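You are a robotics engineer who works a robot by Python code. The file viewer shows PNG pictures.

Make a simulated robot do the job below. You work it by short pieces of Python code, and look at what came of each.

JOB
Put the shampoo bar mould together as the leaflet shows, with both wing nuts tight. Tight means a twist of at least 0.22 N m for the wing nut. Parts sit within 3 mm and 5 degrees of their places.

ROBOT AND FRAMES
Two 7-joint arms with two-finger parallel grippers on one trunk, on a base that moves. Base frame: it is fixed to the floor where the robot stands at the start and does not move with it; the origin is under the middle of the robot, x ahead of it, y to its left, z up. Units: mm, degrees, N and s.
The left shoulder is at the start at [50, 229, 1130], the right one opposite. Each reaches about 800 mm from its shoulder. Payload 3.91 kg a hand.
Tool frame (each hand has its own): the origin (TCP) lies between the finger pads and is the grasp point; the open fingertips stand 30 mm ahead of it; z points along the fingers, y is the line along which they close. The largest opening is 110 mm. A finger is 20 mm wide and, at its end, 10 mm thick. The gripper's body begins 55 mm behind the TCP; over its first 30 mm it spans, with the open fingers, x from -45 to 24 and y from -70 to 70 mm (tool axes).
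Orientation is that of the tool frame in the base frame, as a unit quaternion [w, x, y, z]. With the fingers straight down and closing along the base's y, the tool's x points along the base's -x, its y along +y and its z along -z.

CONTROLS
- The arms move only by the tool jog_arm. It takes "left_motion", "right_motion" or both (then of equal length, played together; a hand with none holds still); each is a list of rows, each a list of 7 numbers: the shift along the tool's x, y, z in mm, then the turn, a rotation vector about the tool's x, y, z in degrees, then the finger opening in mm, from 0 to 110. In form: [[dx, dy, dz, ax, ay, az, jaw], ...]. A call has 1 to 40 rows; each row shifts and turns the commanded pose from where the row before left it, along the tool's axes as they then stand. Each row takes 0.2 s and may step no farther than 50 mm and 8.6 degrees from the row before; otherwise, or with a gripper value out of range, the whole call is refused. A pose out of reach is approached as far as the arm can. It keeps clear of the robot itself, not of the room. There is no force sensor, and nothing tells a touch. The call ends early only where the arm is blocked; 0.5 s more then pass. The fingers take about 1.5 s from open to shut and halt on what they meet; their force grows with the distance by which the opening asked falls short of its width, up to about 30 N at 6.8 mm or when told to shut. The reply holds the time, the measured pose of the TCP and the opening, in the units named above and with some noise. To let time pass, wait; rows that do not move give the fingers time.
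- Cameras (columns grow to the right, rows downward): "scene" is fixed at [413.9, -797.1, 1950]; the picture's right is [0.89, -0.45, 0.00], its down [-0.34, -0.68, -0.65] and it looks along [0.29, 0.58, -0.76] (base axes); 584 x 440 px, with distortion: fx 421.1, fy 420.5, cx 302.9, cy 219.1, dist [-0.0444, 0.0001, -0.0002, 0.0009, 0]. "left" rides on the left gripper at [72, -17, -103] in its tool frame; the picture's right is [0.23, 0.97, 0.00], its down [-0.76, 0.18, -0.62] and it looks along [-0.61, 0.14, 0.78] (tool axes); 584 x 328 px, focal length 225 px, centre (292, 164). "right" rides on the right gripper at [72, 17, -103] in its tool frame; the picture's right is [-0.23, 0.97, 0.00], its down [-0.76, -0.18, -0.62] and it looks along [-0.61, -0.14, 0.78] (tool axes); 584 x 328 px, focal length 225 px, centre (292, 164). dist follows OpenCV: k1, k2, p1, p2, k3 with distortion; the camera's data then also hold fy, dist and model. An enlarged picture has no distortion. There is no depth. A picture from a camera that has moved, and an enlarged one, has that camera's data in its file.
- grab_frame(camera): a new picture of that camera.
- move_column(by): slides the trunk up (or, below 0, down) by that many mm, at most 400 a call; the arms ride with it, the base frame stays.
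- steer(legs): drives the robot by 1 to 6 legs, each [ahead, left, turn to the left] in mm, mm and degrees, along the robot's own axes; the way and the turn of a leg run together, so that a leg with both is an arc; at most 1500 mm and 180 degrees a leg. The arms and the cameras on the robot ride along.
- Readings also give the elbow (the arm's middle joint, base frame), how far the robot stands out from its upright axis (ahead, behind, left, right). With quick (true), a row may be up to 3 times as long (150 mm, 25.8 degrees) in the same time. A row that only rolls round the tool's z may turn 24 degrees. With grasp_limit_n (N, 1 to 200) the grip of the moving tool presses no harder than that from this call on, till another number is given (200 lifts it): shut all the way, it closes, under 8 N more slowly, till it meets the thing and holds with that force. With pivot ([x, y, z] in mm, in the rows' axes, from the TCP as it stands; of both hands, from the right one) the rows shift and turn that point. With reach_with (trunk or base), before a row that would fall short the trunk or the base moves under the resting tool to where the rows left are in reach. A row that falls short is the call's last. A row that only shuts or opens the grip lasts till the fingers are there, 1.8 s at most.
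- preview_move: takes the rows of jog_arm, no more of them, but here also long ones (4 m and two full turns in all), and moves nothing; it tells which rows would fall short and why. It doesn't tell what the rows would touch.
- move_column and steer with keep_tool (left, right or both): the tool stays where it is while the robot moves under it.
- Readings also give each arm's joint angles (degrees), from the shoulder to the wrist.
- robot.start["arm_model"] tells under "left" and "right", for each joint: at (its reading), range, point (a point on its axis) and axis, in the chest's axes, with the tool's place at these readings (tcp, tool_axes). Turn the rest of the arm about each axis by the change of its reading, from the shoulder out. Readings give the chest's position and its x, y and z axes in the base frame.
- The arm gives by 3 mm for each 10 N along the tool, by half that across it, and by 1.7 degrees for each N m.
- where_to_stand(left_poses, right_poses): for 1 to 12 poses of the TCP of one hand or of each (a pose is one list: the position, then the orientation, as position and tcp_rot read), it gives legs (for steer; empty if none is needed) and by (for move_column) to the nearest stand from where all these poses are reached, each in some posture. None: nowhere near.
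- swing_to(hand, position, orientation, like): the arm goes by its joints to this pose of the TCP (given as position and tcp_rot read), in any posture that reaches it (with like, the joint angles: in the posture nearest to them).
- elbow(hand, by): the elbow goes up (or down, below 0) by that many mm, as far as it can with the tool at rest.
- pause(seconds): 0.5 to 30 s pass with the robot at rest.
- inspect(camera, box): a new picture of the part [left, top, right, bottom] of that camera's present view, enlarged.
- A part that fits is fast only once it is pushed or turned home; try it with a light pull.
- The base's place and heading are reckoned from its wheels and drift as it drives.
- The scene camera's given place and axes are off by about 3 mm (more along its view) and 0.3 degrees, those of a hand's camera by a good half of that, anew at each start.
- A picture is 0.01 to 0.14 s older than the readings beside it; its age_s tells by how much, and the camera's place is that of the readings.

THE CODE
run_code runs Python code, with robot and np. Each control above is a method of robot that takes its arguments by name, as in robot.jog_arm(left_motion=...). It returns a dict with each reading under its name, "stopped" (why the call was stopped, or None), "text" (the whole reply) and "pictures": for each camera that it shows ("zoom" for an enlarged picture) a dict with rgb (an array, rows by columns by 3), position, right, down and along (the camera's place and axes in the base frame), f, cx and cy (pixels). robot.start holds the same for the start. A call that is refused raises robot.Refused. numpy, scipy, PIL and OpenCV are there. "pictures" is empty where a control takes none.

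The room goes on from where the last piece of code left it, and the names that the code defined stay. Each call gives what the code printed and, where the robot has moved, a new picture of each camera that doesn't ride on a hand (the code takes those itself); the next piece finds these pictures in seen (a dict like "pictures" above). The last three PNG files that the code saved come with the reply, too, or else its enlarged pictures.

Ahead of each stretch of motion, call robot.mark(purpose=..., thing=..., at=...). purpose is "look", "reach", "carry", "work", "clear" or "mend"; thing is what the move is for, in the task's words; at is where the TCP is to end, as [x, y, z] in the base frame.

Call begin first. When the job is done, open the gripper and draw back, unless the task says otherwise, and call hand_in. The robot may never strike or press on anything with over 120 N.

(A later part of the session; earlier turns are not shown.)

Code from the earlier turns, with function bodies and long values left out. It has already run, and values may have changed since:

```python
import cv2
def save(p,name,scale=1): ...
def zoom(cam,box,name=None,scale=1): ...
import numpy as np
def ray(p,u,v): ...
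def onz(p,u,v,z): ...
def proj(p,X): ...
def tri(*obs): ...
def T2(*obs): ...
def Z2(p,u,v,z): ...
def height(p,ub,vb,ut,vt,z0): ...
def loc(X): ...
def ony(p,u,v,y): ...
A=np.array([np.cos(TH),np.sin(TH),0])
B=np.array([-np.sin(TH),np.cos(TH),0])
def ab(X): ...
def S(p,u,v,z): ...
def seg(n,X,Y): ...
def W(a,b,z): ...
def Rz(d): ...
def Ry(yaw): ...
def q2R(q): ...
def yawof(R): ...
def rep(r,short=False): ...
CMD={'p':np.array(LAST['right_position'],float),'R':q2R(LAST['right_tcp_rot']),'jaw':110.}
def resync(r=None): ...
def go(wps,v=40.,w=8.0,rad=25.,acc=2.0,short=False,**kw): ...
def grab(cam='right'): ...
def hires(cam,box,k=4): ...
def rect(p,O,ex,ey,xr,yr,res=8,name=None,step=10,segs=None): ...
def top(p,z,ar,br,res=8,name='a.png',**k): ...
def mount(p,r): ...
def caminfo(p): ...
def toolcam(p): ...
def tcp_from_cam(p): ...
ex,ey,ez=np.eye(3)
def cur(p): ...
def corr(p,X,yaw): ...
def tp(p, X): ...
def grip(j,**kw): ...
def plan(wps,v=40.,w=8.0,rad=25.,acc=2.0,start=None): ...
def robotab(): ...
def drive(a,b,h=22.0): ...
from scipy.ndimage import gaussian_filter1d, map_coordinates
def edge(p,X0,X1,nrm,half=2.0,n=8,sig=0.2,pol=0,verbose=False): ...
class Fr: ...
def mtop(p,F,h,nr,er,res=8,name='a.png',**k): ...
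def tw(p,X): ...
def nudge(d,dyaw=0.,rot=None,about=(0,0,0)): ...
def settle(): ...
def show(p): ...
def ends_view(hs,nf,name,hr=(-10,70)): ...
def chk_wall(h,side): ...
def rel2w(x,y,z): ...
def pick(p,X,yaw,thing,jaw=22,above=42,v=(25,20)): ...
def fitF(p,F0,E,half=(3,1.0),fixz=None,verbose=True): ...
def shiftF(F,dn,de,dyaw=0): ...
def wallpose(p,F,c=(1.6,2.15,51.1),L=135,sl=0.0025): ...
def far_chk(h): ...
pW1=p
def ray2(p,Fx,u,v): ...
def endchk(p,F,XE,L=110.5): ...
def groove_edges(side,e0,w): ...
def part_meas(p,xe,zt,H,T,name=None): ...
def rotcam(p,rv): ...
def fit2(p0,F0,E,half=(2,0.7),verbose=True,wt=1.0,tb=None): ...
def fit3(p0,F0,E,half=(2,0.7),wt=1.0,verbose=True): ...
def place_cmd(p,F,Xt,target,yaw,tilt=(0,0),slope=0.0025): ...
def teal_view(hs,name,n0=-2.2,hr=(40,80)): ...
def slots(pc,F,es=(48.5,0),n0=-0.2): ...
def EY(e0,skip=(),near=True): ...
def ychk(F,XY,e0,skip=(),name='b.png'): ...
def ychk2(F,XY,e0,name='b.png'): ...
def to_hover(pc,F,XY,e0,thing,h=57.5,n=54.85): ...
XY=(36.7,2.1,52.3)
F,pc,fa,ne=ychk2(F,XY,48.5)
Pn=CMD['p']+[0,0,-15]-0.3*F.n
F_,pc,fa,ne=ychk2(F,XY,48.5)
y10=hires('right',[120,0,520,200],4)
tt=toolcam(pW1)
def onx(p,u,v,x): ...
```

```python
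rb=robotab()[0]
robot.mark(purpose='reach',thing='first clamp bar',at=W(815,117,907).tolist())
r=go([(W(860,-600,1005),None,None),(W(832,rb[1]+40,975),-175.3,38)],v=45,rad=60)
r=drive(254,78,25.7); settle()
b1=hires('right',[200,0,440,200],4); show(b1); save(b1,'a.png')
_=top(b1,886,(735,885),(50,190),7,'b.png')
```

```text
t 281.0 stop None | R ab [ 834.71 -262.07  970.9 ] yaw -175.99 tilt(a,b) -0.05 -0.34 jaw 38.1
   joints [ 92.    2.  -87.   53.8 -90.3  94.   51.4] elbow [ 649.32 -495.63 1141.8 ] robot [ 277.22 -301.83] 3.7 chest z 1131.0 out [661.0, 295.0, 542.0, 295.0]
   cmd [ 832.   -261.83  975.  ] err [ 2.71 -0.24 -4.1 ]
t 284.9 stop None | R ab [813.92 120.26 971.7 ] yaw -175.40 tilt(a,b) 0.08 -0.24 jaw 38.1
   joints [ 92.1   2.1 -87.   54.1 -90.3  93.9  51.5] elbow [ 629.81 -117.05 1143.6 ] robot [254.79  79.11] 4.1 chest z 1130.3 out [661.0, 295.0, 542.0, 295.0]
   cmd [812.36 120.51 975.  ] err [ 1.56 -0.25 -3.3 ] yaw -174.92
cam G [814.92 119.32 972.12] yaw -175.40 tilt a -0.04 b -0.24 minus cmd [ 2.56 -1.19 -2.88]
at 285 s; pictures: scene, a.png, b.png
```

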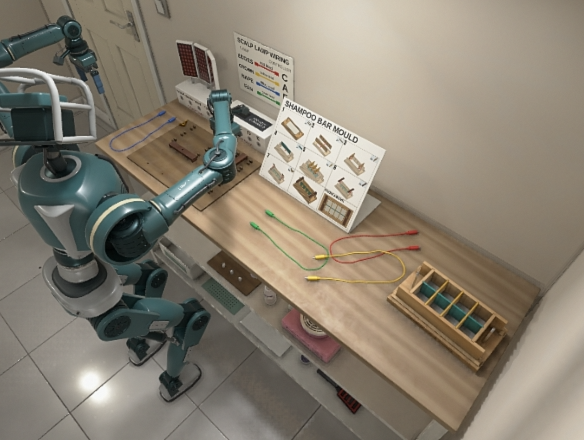

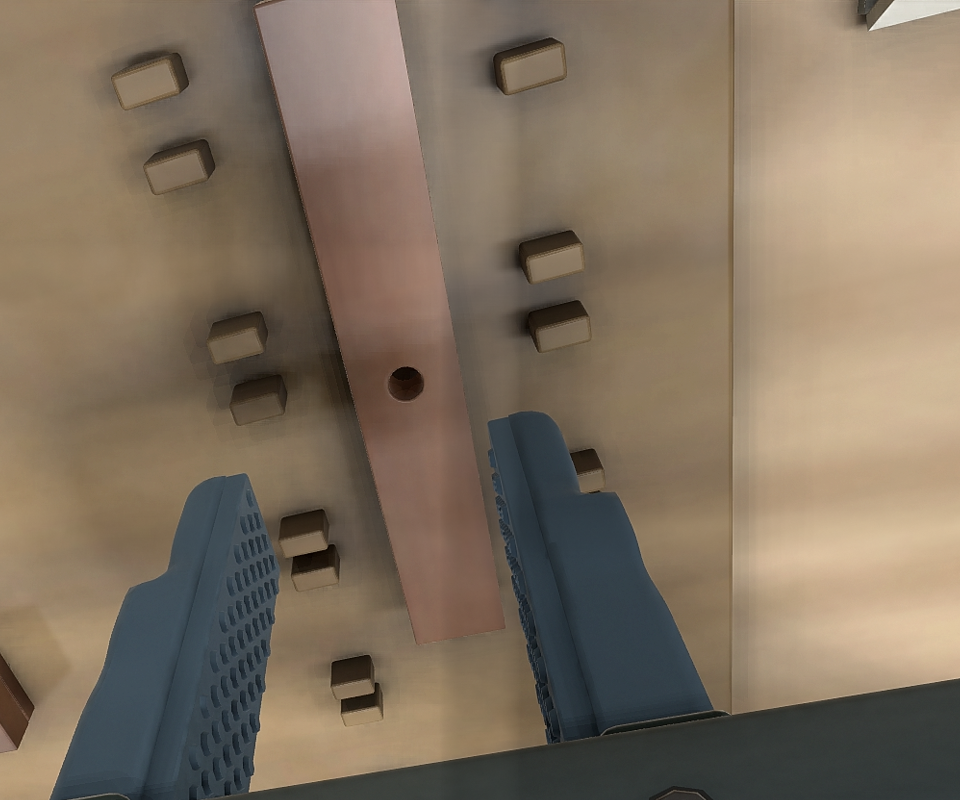

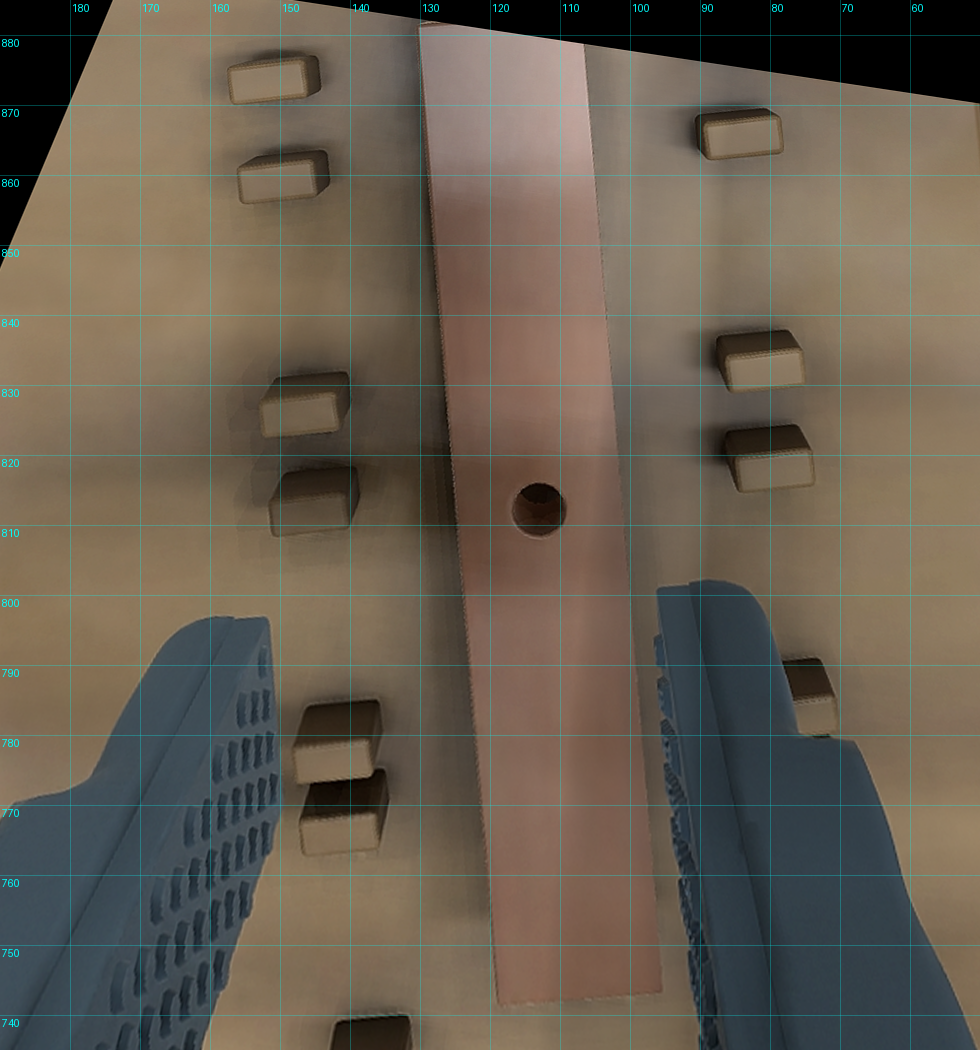

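```python
r=pick(b1,W(811.6,113.1,907.5),-175.3,'first clamp bar',31,above=30,v=(22,14))
b2=hires('right',[220,0,400,200],4); show(b2); save(b2,'a.png')
_=rect(toolcam(b2),np.array([0,0,23]),ey,ex,(-30,35),(-45,70),8,'b.png',step=5)
```

```text
t 287.0 stop None | R ab [810.34 113.29 905.9 ] yaw -175.40 tilt(a,b) 0.08 -0.24 jaw 31.2
   cmd [809.04 114.29 910.38] err [ 1.31 -1.   -4.48]
cam G [809.9  111.9  906.98] yaw -175.44 tilt a -0.02 b -0.26 minus cmd [ 0.86 -2.39 -3.4 ]
at 287 s; pictures: scene, a.png, b.png
```

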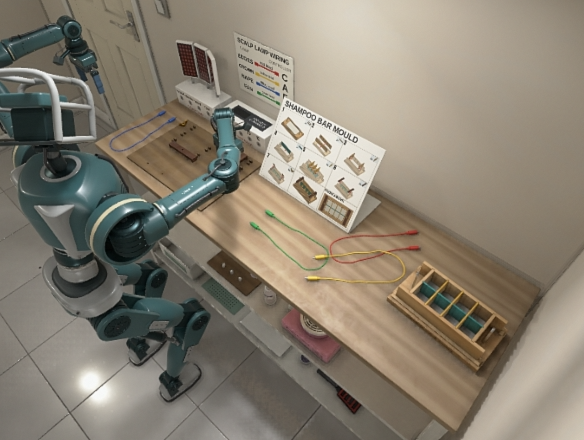

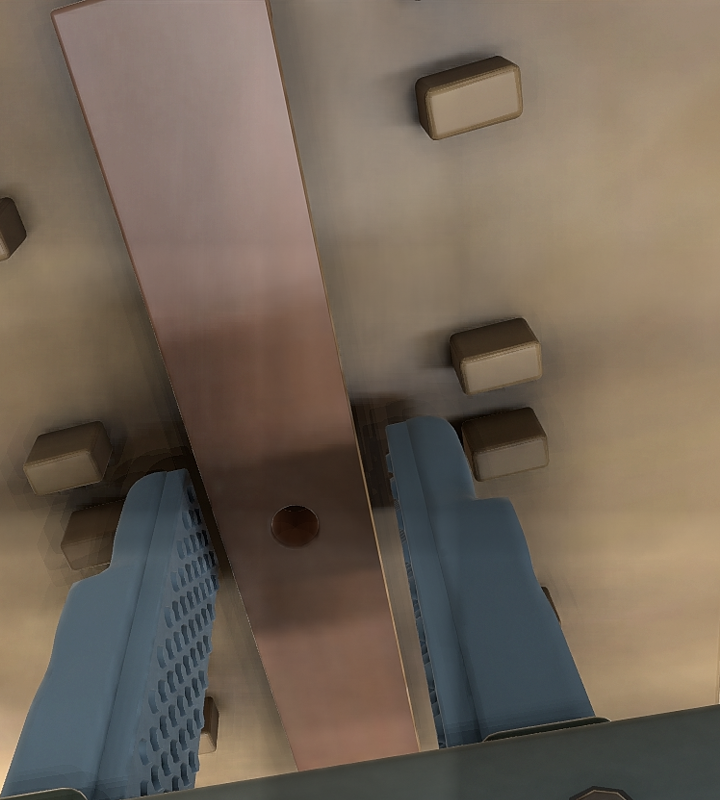

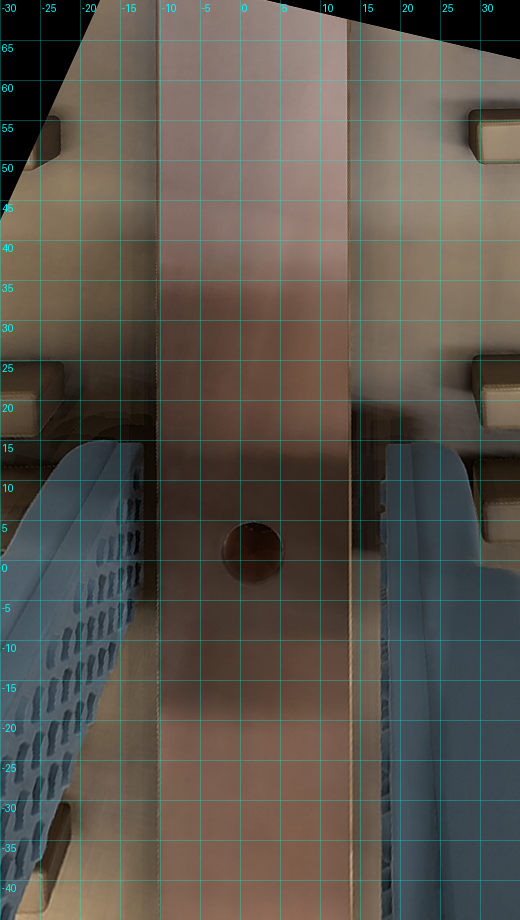

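```python
r=grip(0)
robot.mark(purpose='carry',thing='first clamp bar',at=W(861,-678,972).tolist())
r=go([(CMD['p']+[0,0,20],None,None),(CMD['p']+[0,0,112],None,None)],v=[10,30],short=True)
assert r['right_opening']>18
r=drive(278,-240,26)
assert r['right_opening']>18 and not r['stopped']
r=go([(W(861,-678,1020),-180.6,None)],v=42,rad=60); settle()
b3=hires('right',[140,0,480,200],4); show(b3); save(b3,'a.png',0.8)
_=mtop(b3,F,55,(-70,85),(20,180),6.5,'c.png')
_=rect(toolcam(b3),np.array([0,0,22.8]),ey,ex,(-20,25),(-25,30),14,'b.png',step=5)
```

```text
t 287.6 stop None | R ab [810.25 113.33 905.8 ] yaw -175.40 tilt(a,b) 0.08 -0.24 jaw 23.6
t 289.8 stop None | R ab [ 809.98  115.05 1020.4 ] yaw -175.40 tilt(a,b) 0.08 -0.24 jaw 23.6
   cmd [ 809.04  114.29 1022.38] err [ 0.94  0.76 -1.98]
t 293.5 stop None | R ab [ 837.13 -205.35 1018.9 ] yaw -175.29 tilt(a,b) -0.05 -0.34 jaw 23.6
   joints [ 96.4   2.9 -85.   54.7 -88.   98.2  51.6] elbow [ 654.47 -439.9  1165.9 ] robot [ 276.42 -243.48] 4.1 chest z 1130.3 out [657.0, 295.0, 542.0, 295.0]
   cmd [ 833.86 -203.43 1022.38] err [ 3.28 -1.92 -3.48] yaw -174.58
t 296.6 stop None | R ab [ 856.51 -679.   1018.8 ] yaw -181.13 tilt(a,b) 0.11 -0.61 jaw 23.6
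   joints [ 95.8  53.9 -83.8  56.1 -93.8 100.9   7.3] elbow [ 560.6  -690.38 1154.7 ] robot [ 276.47 -243.61] 4.1 chest z 1130.3 out [642.0, 295.0, 542.0, 536.0]
   cmd [ 861. -678. 1020.] err [-4.49 -1.   -1.2 ]
cam G [ 858.3  -680.92 1019.89] yaw -181.12 tilt a -0.01 b -0.52 minus cmd [-2.7  -2.92 -0.11]
at 297 s; pictures: scene, a.png, c.png, b.png
```

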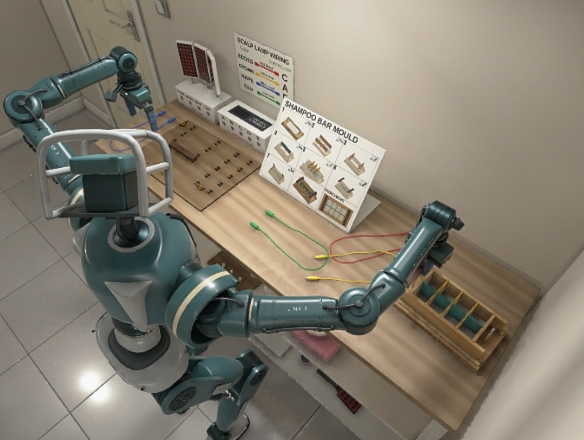

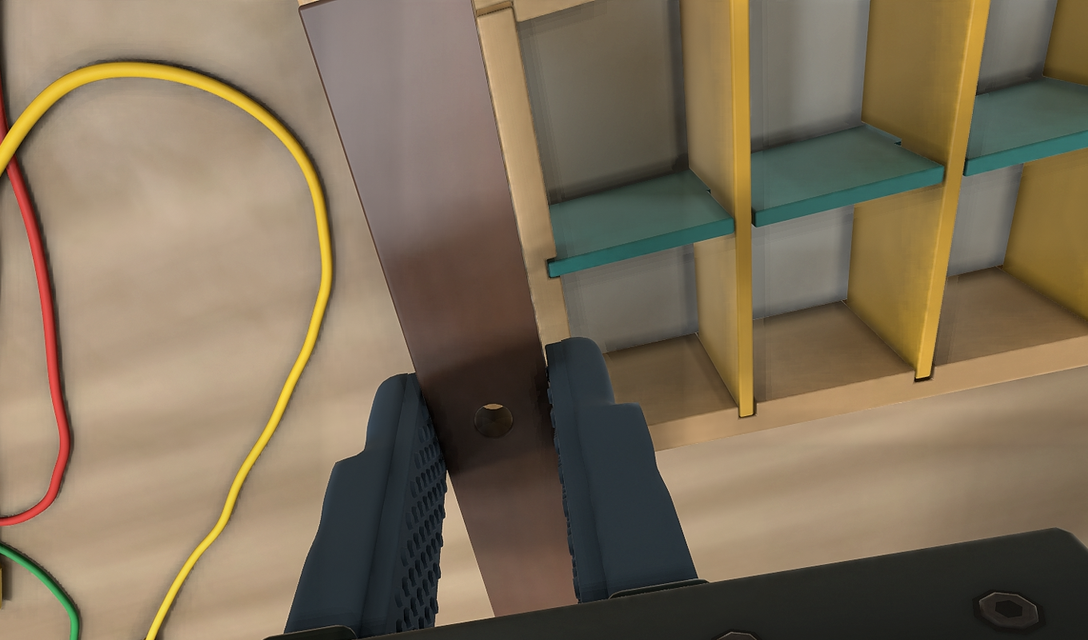

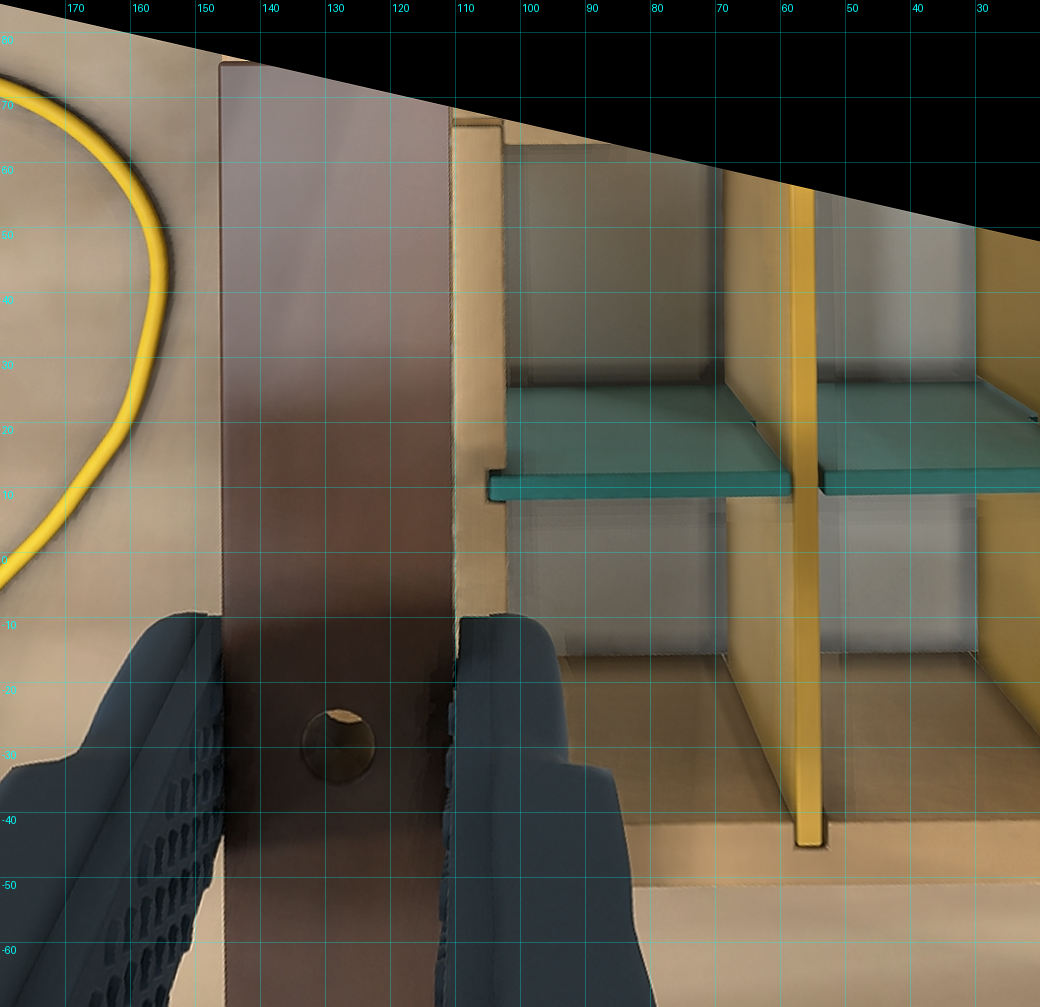

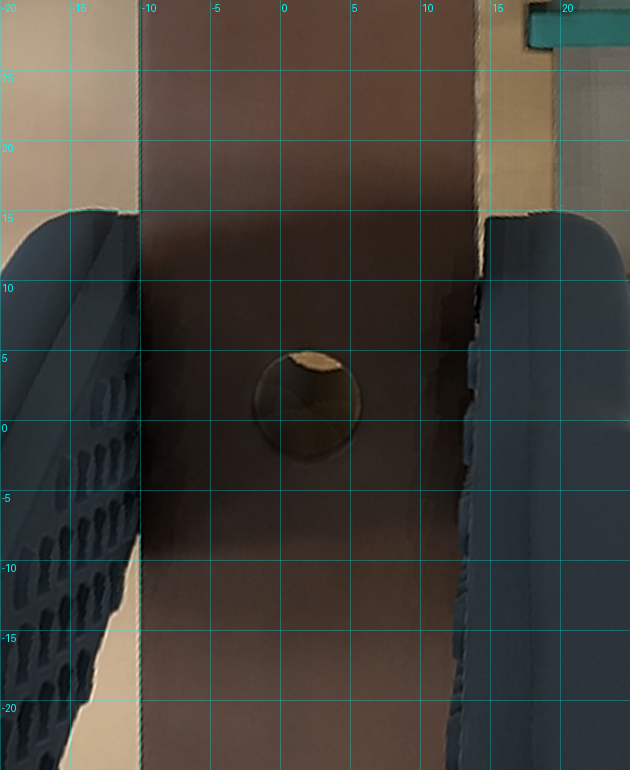

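```python
E10=[((52.3,53,55),(52.3,90,55),(1,0,0),0),((52.3,5,55),(52.3,44,55),(1,0,0),0),((52.3,-44,55),(52.3,-5,55),(1,0,0),0),((-62.3,-90,55),(-62.3,10,55),(1,0,0),0),((-52.3,-44,55),(-52.3,-5,55),(1,0,0),0),
     ((53,135,55),(61,135,55),(0,1,0),0),((-53,-135,55),(-61,-135,55),(0,1,0),0)]+groove_edges(1,48.5,5)+groove_edges(1,0,5)+groove_edges(1,99,9)
F10,p10=fit3(y10,F_,E10,half=(2,1,0.7))
o,d=ray2(p10,F10,293/0.75,451/0.75)
for h in (77,78,79,80): print(o+d*(h-o[2])/d[2])
_=mtop(p10,F10,78.5,(-15,15),(104,134),25,'a.png',step=5)
def refine(p,F,E,half=1.2):
    out=[]
    for X0,X1,nr,pol in E:
        nv=nr[0]*F.n+nr[1]*F.e; o=edge(p,F(*X0),F(*X1),nv,half=half,pol=pol,n=6); nr_=np.array(nr,float)
        out.append((tuple(np.array(X0)+o[0]*nr_),tuple(np.array(X1)+o[1]*nr_),nr,pol)); print(X0,o,end='; ')
    print(); return out
EB=[((-2.3,58,54.7),(-2.3,90,54.7),(1,0,0),0),((-2.3,6,54.7),(-2.3,20,54.7),(1,0,0),0),((-2.3,-42,54.7),(-2.3,-6,54.7),(1,0,0),0),
    ((8,46.4,54.7),(40,46.4,54.7),(0,1,0),0),((-48,46.4,54.7),(-8,46.4,54.7),(0,1,0),0),((-48,-2.2,54.7),(-8,-2.2,54.7),(0,1,0),0),((5,-2.2,54.7),(22,-2.2,54.7),(0,1,0),0),
    ((-62.3,-30,55),(-62.3,15,55),(1,0,0),0),((-52.3,-40,55),(-52.3,-6,55),(1,0,0),0)]
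EB=refine(p10,F10,EB)
EBL=EB+[((-62.3,20,55),(-62.3,70,55),(1,0,0),0),((52.3,80,55),(52.3,92,55),(1,0,0),0)]
F=shiftF(F,11.0,7.5,0.45)
F,pc=fit3(b3,F,EBL,half=(1.8,1,0.7))
XB=(1.1,2.0,34.3); print(F.loc(tw(pc,XB)))
```

```text
Fr(850.85,-800.75,-1.284,883.64) tilt [ 0.2  -0.36] res rms 0.06 worst [(3, 0.12), (0, 0.11), (2, -0.1)]
[ -0.78 119.96  77.  ]
[ -0.18 119.4   78.  ]
[  0.41 118.84  79.  ]
[  1.   118.28  80.  ]
(-2.3, 58, 54.7) [-0.19 -0.58  0.29]; (-2.3, 6, 54.7) [0.13 0.03 0.01]; (-2.3, -42, 54.7) [0.35 0.2  0.01]; (8, 46.4, 54.7) [0.76 0.79 0.02]; (-48, 46.4, 54.7) [0.8 0.8 0. ]; (-48, -2.2, 54.7) [0.43 0.35 0.03]; (5, -2.2, 54.7) [0.22 0.11 0.01]; (-62.3, -30, 55) [ 0.08 -0.03  0.04]; (-52.3, -40, 55) [-0.03 -0.08  0.01]; 
Fr(862.65,-795.15,-0.875,882.03) tilt [ 0.1  -0.07] res rms 0.10 worst [(0, 0.24), (3, -0.2), (7, 0.21)]
[ -5.85 114.36 103.66]
at 297 s; pictures: a.png
```

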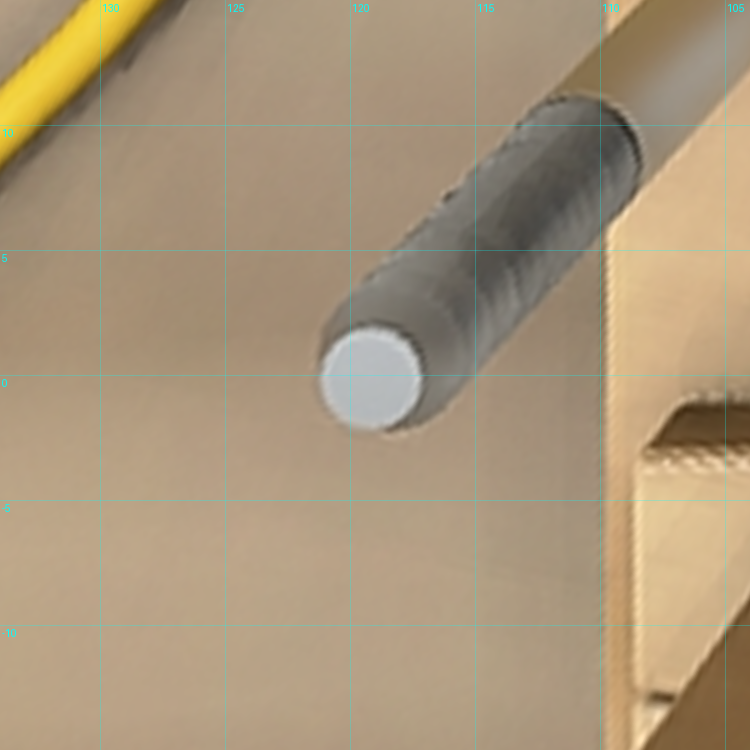

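```python
Pn,Rn=place_cmd(pc,F,XB,(0,119,82),-180,tilt=(0.0,-0.2))
robot.mark(purpose='carry',thing='first clamp bar',at=(Pn-[0,0,27]).tolist())
r=go([(Pn+[0,0,10],Rn,None),(Pn,None,None)],v=[12,8],rad=8,short=True); settle()
b4=hires('right',[140,0,480,200],4); show(b4)
F,pc=fit3(b4,F,[x for i,x in enumerate(EBL) if i not in (2,8)],half=(2.2,1,0.7)); print(F.loc(tw(pc,XB)),'yaw',yawof(cur(pc)[1])+180-F.yaw-0.14)
_=mtop(pc,F,55,(-70,75),(20,160),6.5,'c.png')
```

```text
shift [  5.85   4.64 -21.66] dyaw 0.39 rot(a,b) [ 0.32 -0.01]
t 298.5 stop None | R ab [ 864.14 -674.53  997.7 ] yaw -181.13 tilt(a,b) 0.16 0.20 jaw 23.6
   cmd [ 866.9  -673.65  998.35] err [-2.76 -0.88 -0.65]
cam G [ 865.24 -677.95 1000.34] yaw -181.09 tilt a -0.05 b 0.28 minus cmd [-1.66 -4.3   1.99]
Fr(862.08,-792.98,-0.915,884.88) tilt [-0.09 -0.25] res rms 0.11 worst [(0, 0.26), (2, -0.25), (6, -0.19)]
[  1.1  115.3   81.45] yaw -0.30911329875975246
at 299 s; pictures: scene, c.png
```

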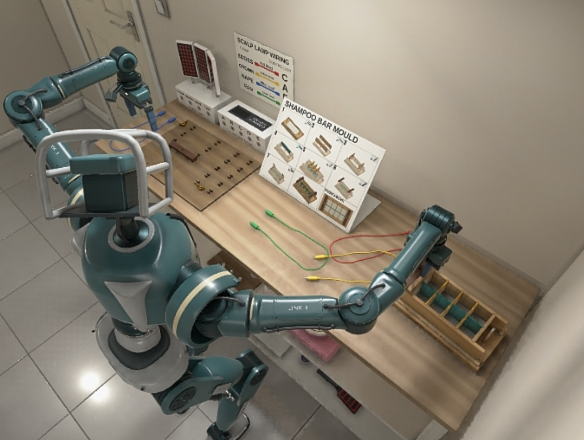

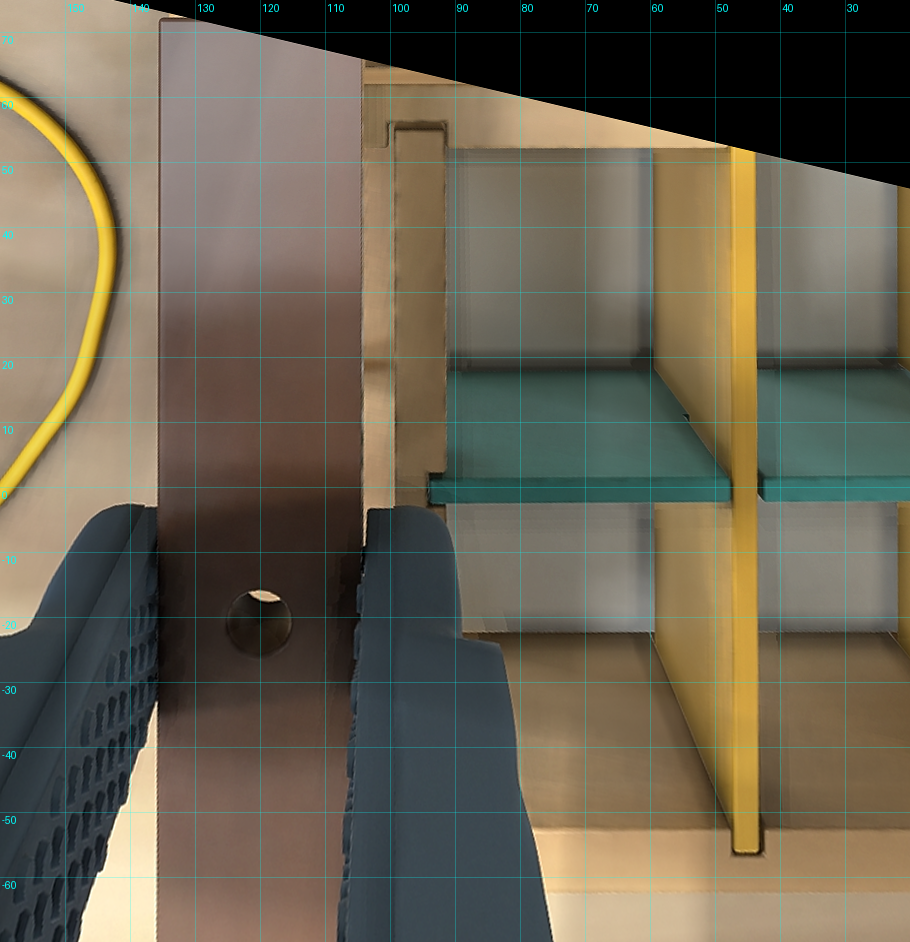

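```python
EBL2=[x for i,x in enumerate(EBL) if i not in (2,8,10)]+groove_edges(1,99,9)+[((52.3,60,55),(52.3,90,55),(1,0,0),0),((-52.3,5,55),(-52.3,42,55),(1,0,0),0)]
F=shiftF(F,0,-3.5)
F,pc=fit3(b4,F,EBL2,half=(1,0.7)); print(F.loc(tw(pc,XB)),'yaw',yawof(cur(pc)[1])+180-F.yaw-0.14)
_=mtop(pc,F,55,(-70,75),(20,160),6.5,'c.png')
```

```text
Fr(862.45,-796.34,-0.777,884.80) tilt [ 0.   -0.15] res rms 0.12 worst [(0, 0.37), (11, -0.25), (11, -0.21)]
[  1.18 118.89  81.44] yaw -0.447804980820373
at 299 s; pictures: c.png
```

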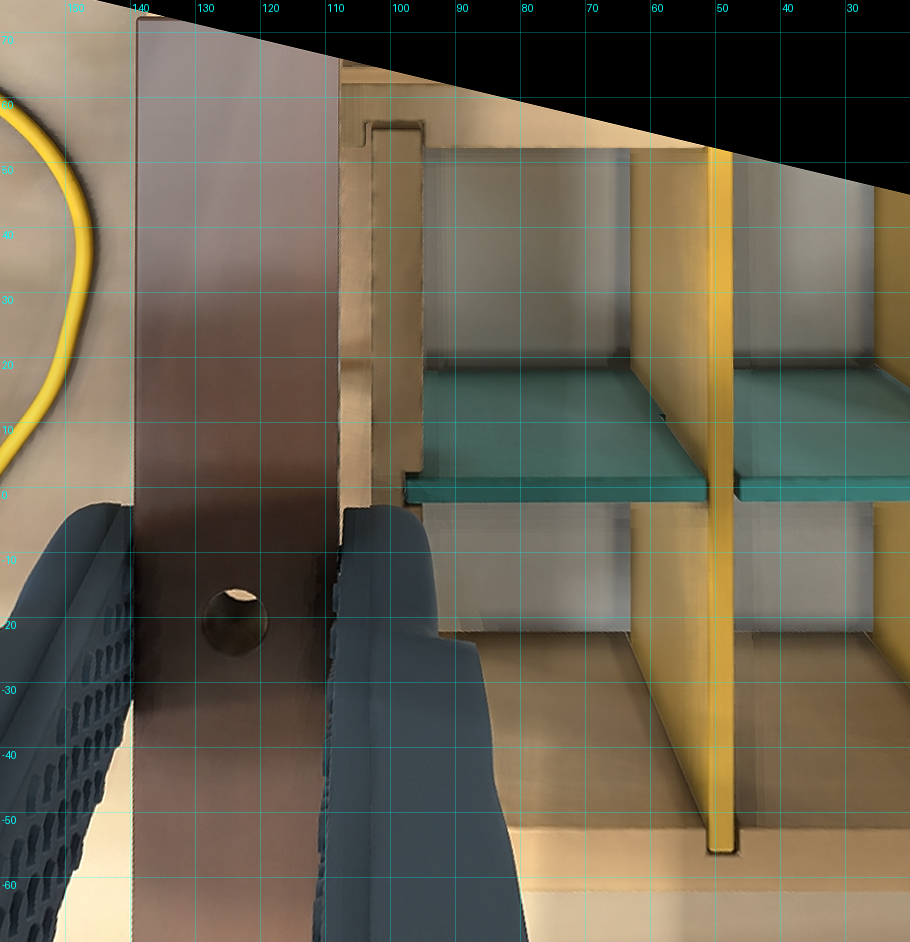

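```python
Pn,Rn=nudge(-0.9*F.n+0.1*F.e+[0,0,-1.2],0)
r=go([(Pn,Rn,None),(Pn+[0,0,-8],None,None)],v=[1.2,3],rad=0.1,short=True); settle()
b5=hires('right',[140,0,480,200],4); show(b5)
def barchk(h,F,E,name='c.png',er=(20,160)):
    F,pc=fit3(h,F,E,half=(1.7,1,0.7)); X=F.loc(tw(pc,XB)); print(X,'yaw',yawof(cur(pc)[1])+180-F.yaw-0.14)
    mtop(pc,F,55,(-70,80),er,6,name); return F,pc,X
F.z=883.
F,pc,X=barchk(b5,F,EBL2)
```

```text
t 300.4 stop None | R ab [ 862.23 -674.19  988.2 ] yaw -181.13 tilt(a,b) 0.16 0.20 jaw 23.6
   cmd [ 866.   -673.54  989.15] err [-3.77 -0.65 -0.95]
cam G [ 864.18 -677.95  988.53] yaw -181.16 tilt a 0.05 b 0.31 minus cmd [-1.82 -4.41 -0.61]
Fr(862.49,-796.34,-0.839,882.16) tilt [-0.04 -0.28] res rms 0.12 worst [(0, 0.38), (11, -0.25), (11, -0.23)]
[ -0.28 118.8   72.42] yaw -0.46061398553573074
at 301 s; pictures: scene, c.png
```

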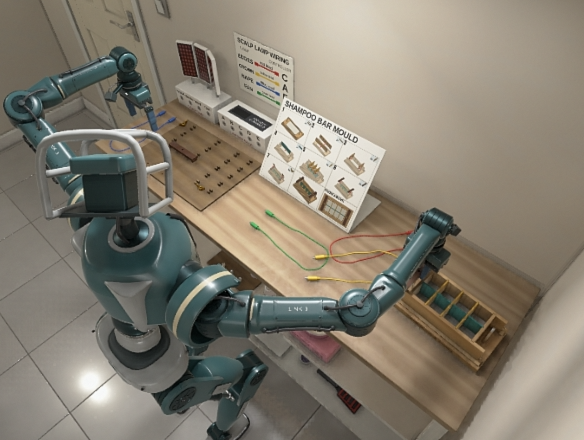

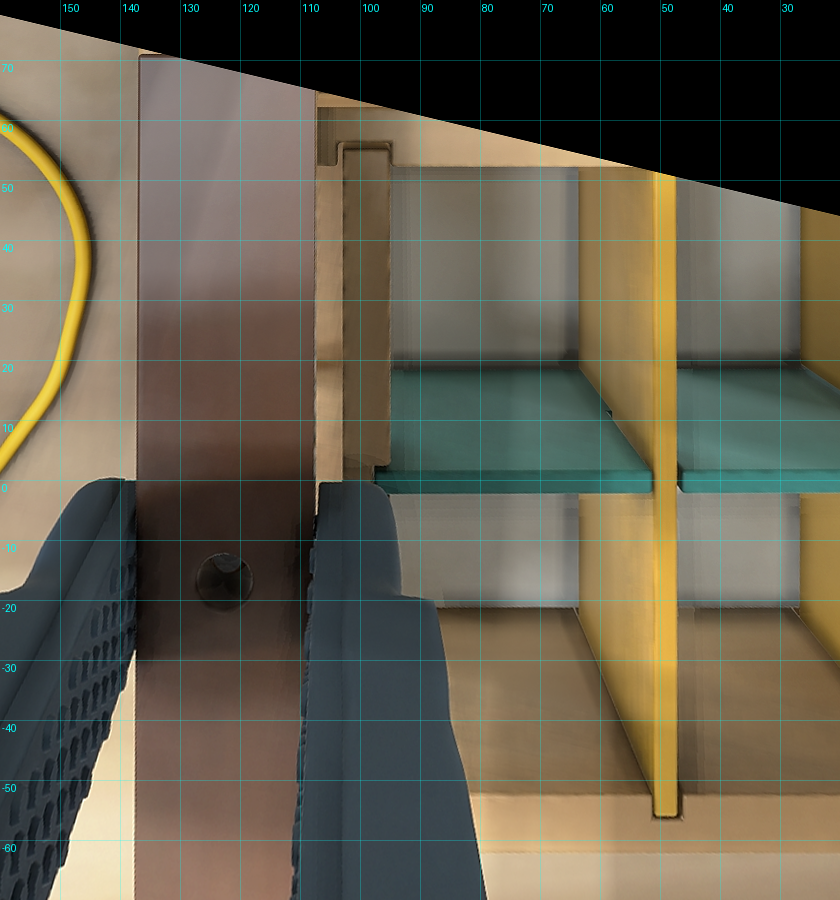

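```python
Pn,Rn=nudge([0,0,-9]+0.1*F.n,0.3)
r=go([(Pn,Rn,None),(Pn+[0,0,-5.5],None,None)],v=[5,2.5],rad=0.1,short=True); settle()
b6=hires('right',[140,0,480,200],4); show(b6)
EBL3=[x for x in EBL2 if not (x[0][1]<10 and x[0][0]>0)]
F,pc,X=barchk(b6,F,EBL3)
```

```text
t 302.4 stop None | R ab [ 862.74 -675.58  975.3 ] yaw -180.44 tilt(a,b) 0.04 0.22 jaw 23.6
   cmd [ 866.1  -673.54  974.65] err [-3.36 -2.04  0.65]
cam G [ 861.5  -677.78  976.25] yaw -180.57 tilt a -0.06 b 0.29 minus cmd [-4.6  -4.24  1.61]
Fr(860.80,-798.90,-1.349,878.55) tilt [-0.31 -0.2 ] res rms 0.26 worst [(3, 0.69), (4, -0.64), (2, -0.4)]
[ -2.26 120.84  63.57] yaw 0.6382592083956277
at 303 s; pictures: scene, c.png
```

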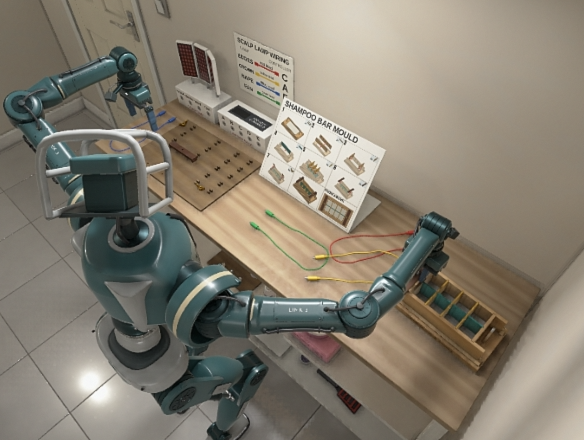

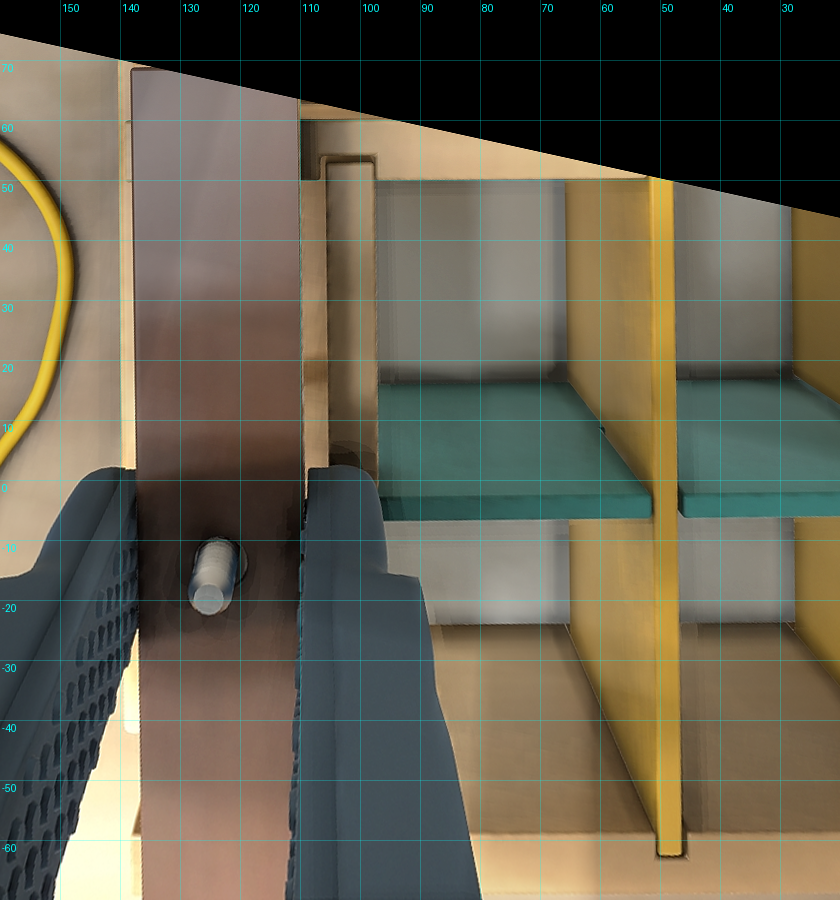

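```python
from scipy.optimize import differential_evolution
def coarse(p0,F0,E,rng=(3.5,3.5,0.6,3)):
    Rt=tcp_from_cam(p0)[1]; p=rotcam(p0,-0.1*A+0.3*B)
    g=cv2.GaussianBlur(p['rgb'].astype(np.float32),(0,0),2.0); gx=cv2.Sobel(g,cv2.CV_32F,1,0)/8; gy=cv2.Sobel(g,cv2.CV_32F,0,1)/8
    mag=np.sqrt(np.sqrt((gx**2+gy**2).sum(2)))
    pts=np.vstack([np.linspace(X0,X1,max(4,int(np.linalg.norm(np.array(X1)-X0)/3))) for X0,X1,_,_ in E])
    def f(x):
        G=Fr(F0.a+x[0],F0.b+x[1],F0.yaw+x[2],F0.z+x[3]); X=G(0,0,0)+pts[:,:1]*G.n+pts[:,1:2]*G.e+pts[:,2:]*np.array([0,0,1.])
        uv=proj(p,X)-0.5; return -map_coordinates(mag,[uv[:,1],uv[:,0]],order=1).mean()
    s=differential_evolution(f,[(-r,r) for r in rng],seed=1,popsize=25,maxiter=60,tol=1e-3); x=s.x
    return Fr(F0.a+x[0],F0.b+x[1],F0.yaw+x[2],F0.z+x[3])
EBL4=[x for x in EBL3 if x[0][0]>-60]+[((62.1,96,55),(62.1,104,55),(1,0,0),0)]
F=coarse(b6,Fr(862.4,-796.3,-0.84,883),EBL4); print(F)
F,pc=fit3(b6,F,EBL4,half=(0.9,0.6)); X=F.loc(tw(pc,XB)); print(X,'yaw',yawof(cur(pc)[1])+180-F.yaw-0.14)
_=mtop(pc,F,55,(-70,80),(20,160),6,'c.png')
t=toolcam(b6); _=rect(t,np.array([0,0,22.8]),ey,ex,(-20,25),(-25,75),9,'b.png',step=5)
zs=zoom('scene',[385,255,445,315],'a.png',2)
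```

```text
Fr(860.19,-795.93,-0.745,884.77)
Fr(860.43,-795.95,-0.735,884.57) tilt [-0.1  -0.19] res rms 0.14 worst [(0, 0.48), (0, 0.21), (5, -0.29)]
[ -0.54 118.41  57.59] yaw 0.02403461017656794
at 303 s; pictures: c.png, b.png, a.png
```

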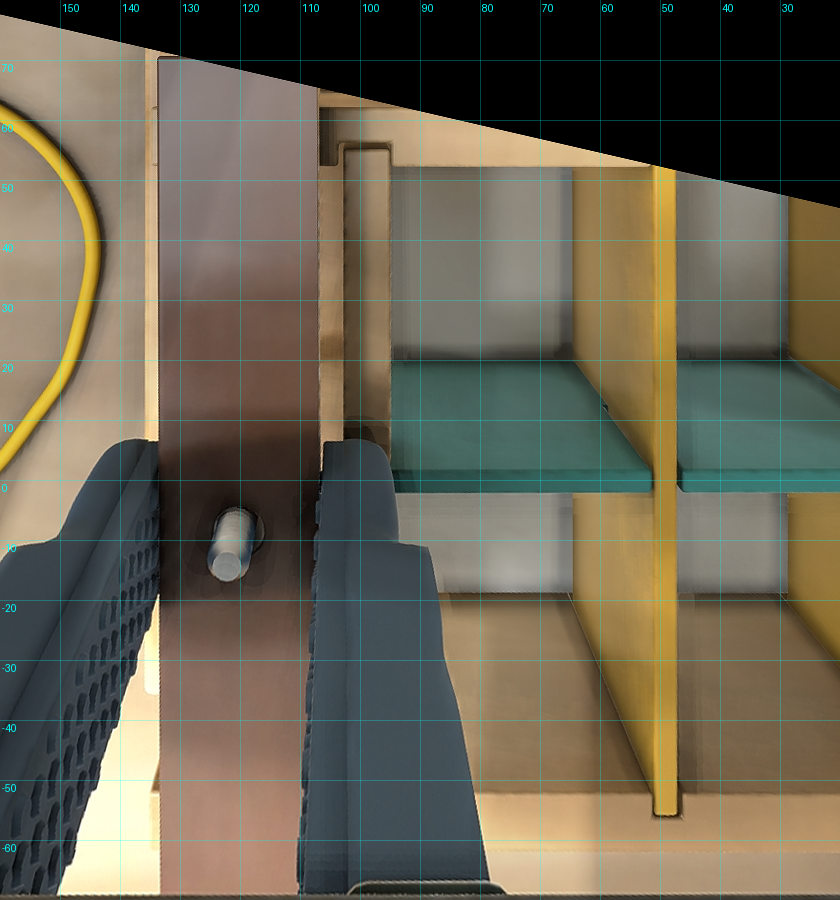

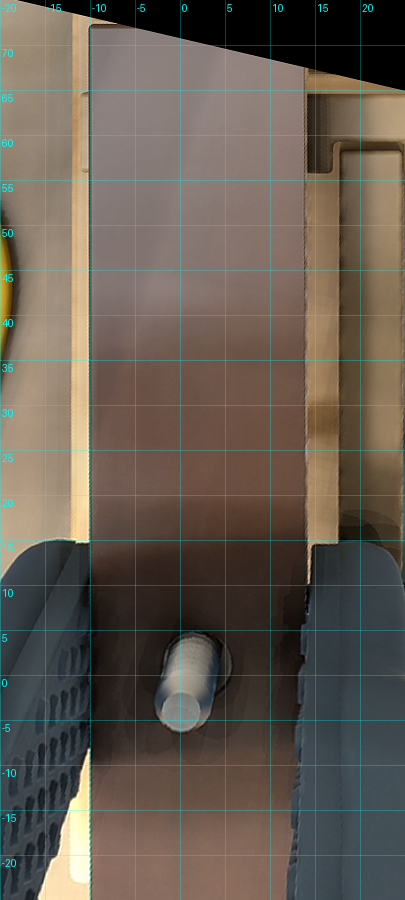

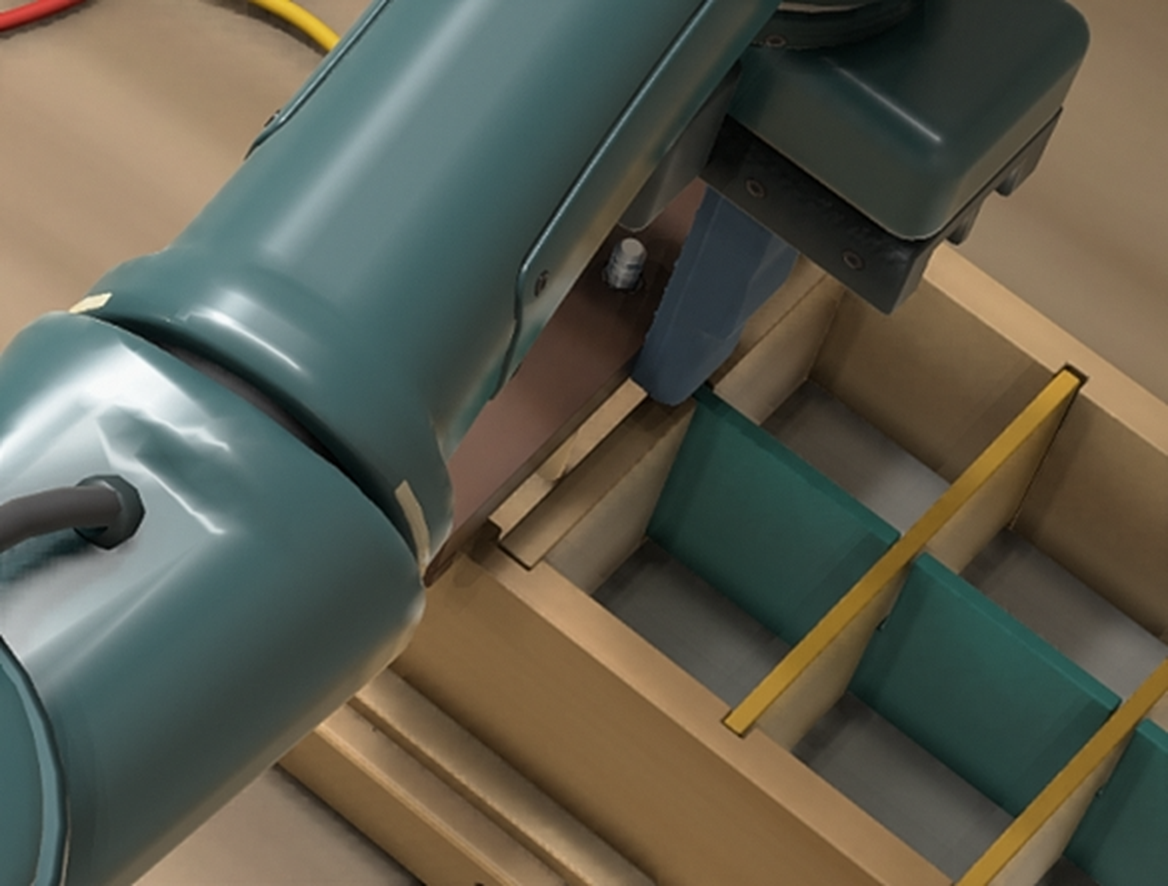

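```python
Pn,Rn=nudge([0,0,-4.3]+0.25*F.n+0.3*F.e,0)
r=go([(Pn,Rn,None)],v=2.5,short=True); settle()
b7=hires('right',[140,0,480,200],4); show(b7)
F=coarse(b7,F,EBL4); F,pc=fit3(b7,F,EBL4,half=(0.9,0.6)); X=F.loc(tw(pc,XB)); print(X,'yaw',yawof(cur(pc)[1])+180-F.yaw-0.14)
t=toolcam(b7); _=rect(t,np.array([0,0,22.8]),ey,ex,(-20,25),(-25,75),9,'b.png',step=5)
```

```text
t 304.0 stop None | R ab [ 863.6  -676.14  970.9 ] yaw -180.44 tilt(a,b) 0.04 0.22 jaw 23.6
   cmd [ 866.36 -673.24  970.35] err [-2.76 -2.9   0.55]
cam G [ 863.53 -676.69  971.7 ] yaw -180.49 tilt a 0.04 b 0.17 minus cmd [-2.82 -3.45  1.36]
Fr(862.40,-794.89,-0.645,883.11) tilt [-0.07 -0.23] res rms 0.15 worst [(0, 0.51), (0, 0.26), (9, -0.5)]
[ -0.32 118.45  54.56] yaw 0.013453087803517505
at 305 s; pictures: scene, b.png
```

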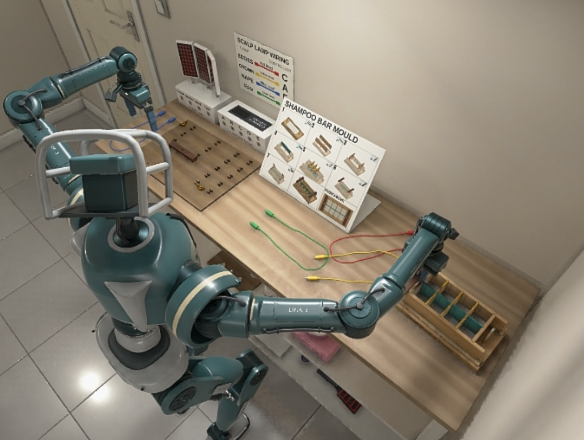

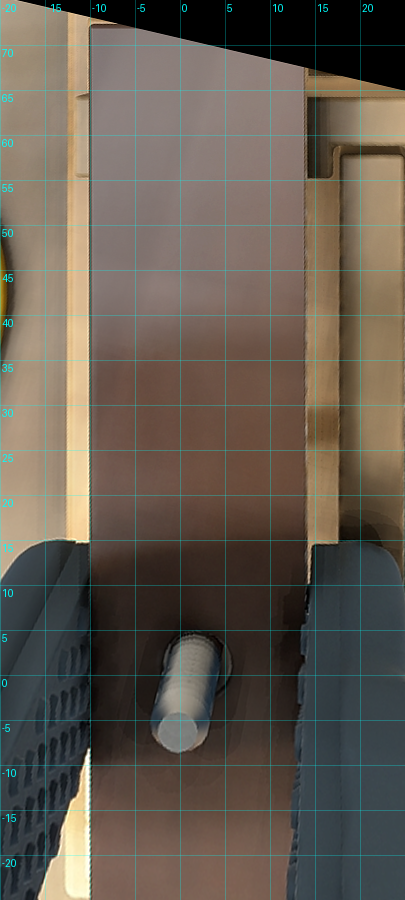

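```python
robot.mark(purpose='clear',thing='first clamp bar',at=(CMD['p']+[0,0,45]).tolist())
r=grip(36)
r=go([(CMD['p']+[0,0,45],None,None)],v=20,short=True)
b8=hires('right',[140,0,480,200],4); save(b8,'c.png',0.8)
rb=robotab()[0]
robot.mark(purpose='reach',thing='second clamp bar',at=W(724,316,907).tolist())
r=go([(W(820,-480,1010),-155,None),(W(757,rb[1]+125,975),-84.2,38)],v=45,rad=60)
r=drive(243,192,26.1); settle()
b1=hires('right',[200,0,440,200],4); show(b1); save(b1,'a.png')
_=top(b1,884.5,(670,780),(235,395),7,'b.png')
```

```text
t 305.1 stop None | R ab [ 862.26 -675.71  970.5 ] yaw -180.44 tilt(a,b) 0.13 0.09 jaw 36.3
t 306.5 stop None | R ab [ 861.42 -675.91 1014.9 ] yaw -180.44 tilt(a,b) 0.13 0.09 jaw 36.3
   cmd [ 866.36 -673.24 1015.35] err [-4.93 -2.67 -0.45]
t 310.0 stop None | R ab [ 759.35 -118.92  971.5 ] yaw -84.67 tilt(a,b) 0.21 -0.28 jaw 38.2
   joints [ 90.9  -5.1 -86.   63.3 -91.2  94.1 -22.7] elbow [ 648.49 -396.5  1140.6 ] robot [ 276.44 -243.7 ] 4.1 chest z 1136.2 out [543.0, 295.0, 542.0, 295.0]
   cmd [ 757.   -118.61  975.  ] err [ 2.35 -0.31 -3.5 ]
t 314.2 stop None | R ab [721.68 319.09 971.9 ] yaw -84.67 tilt(a,b) 0.21 -0.28 jaw 38.2
   joints [ 90.9  -5.1 -86.   63.3 -91.2  94.1 -22.6] elbow [ 612.38   40.01 1140.  ] robot [245.8 190.6] 4.7 chest z 1134.7 out [543.0, 295.0, 543.0, 295.0]
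   cmd [719.   317.25 975.  ] err [ 2.68  1.83 -3.1 ] yaw -83.93
cam G [722.63 319.34 973.55] yaw -84.59 tilt a 0.11 b -0.21 minus cmd [ 3.63  2.09 -1.45]
at 315 s; pictures: scene, c.png, a.png, b.png
```

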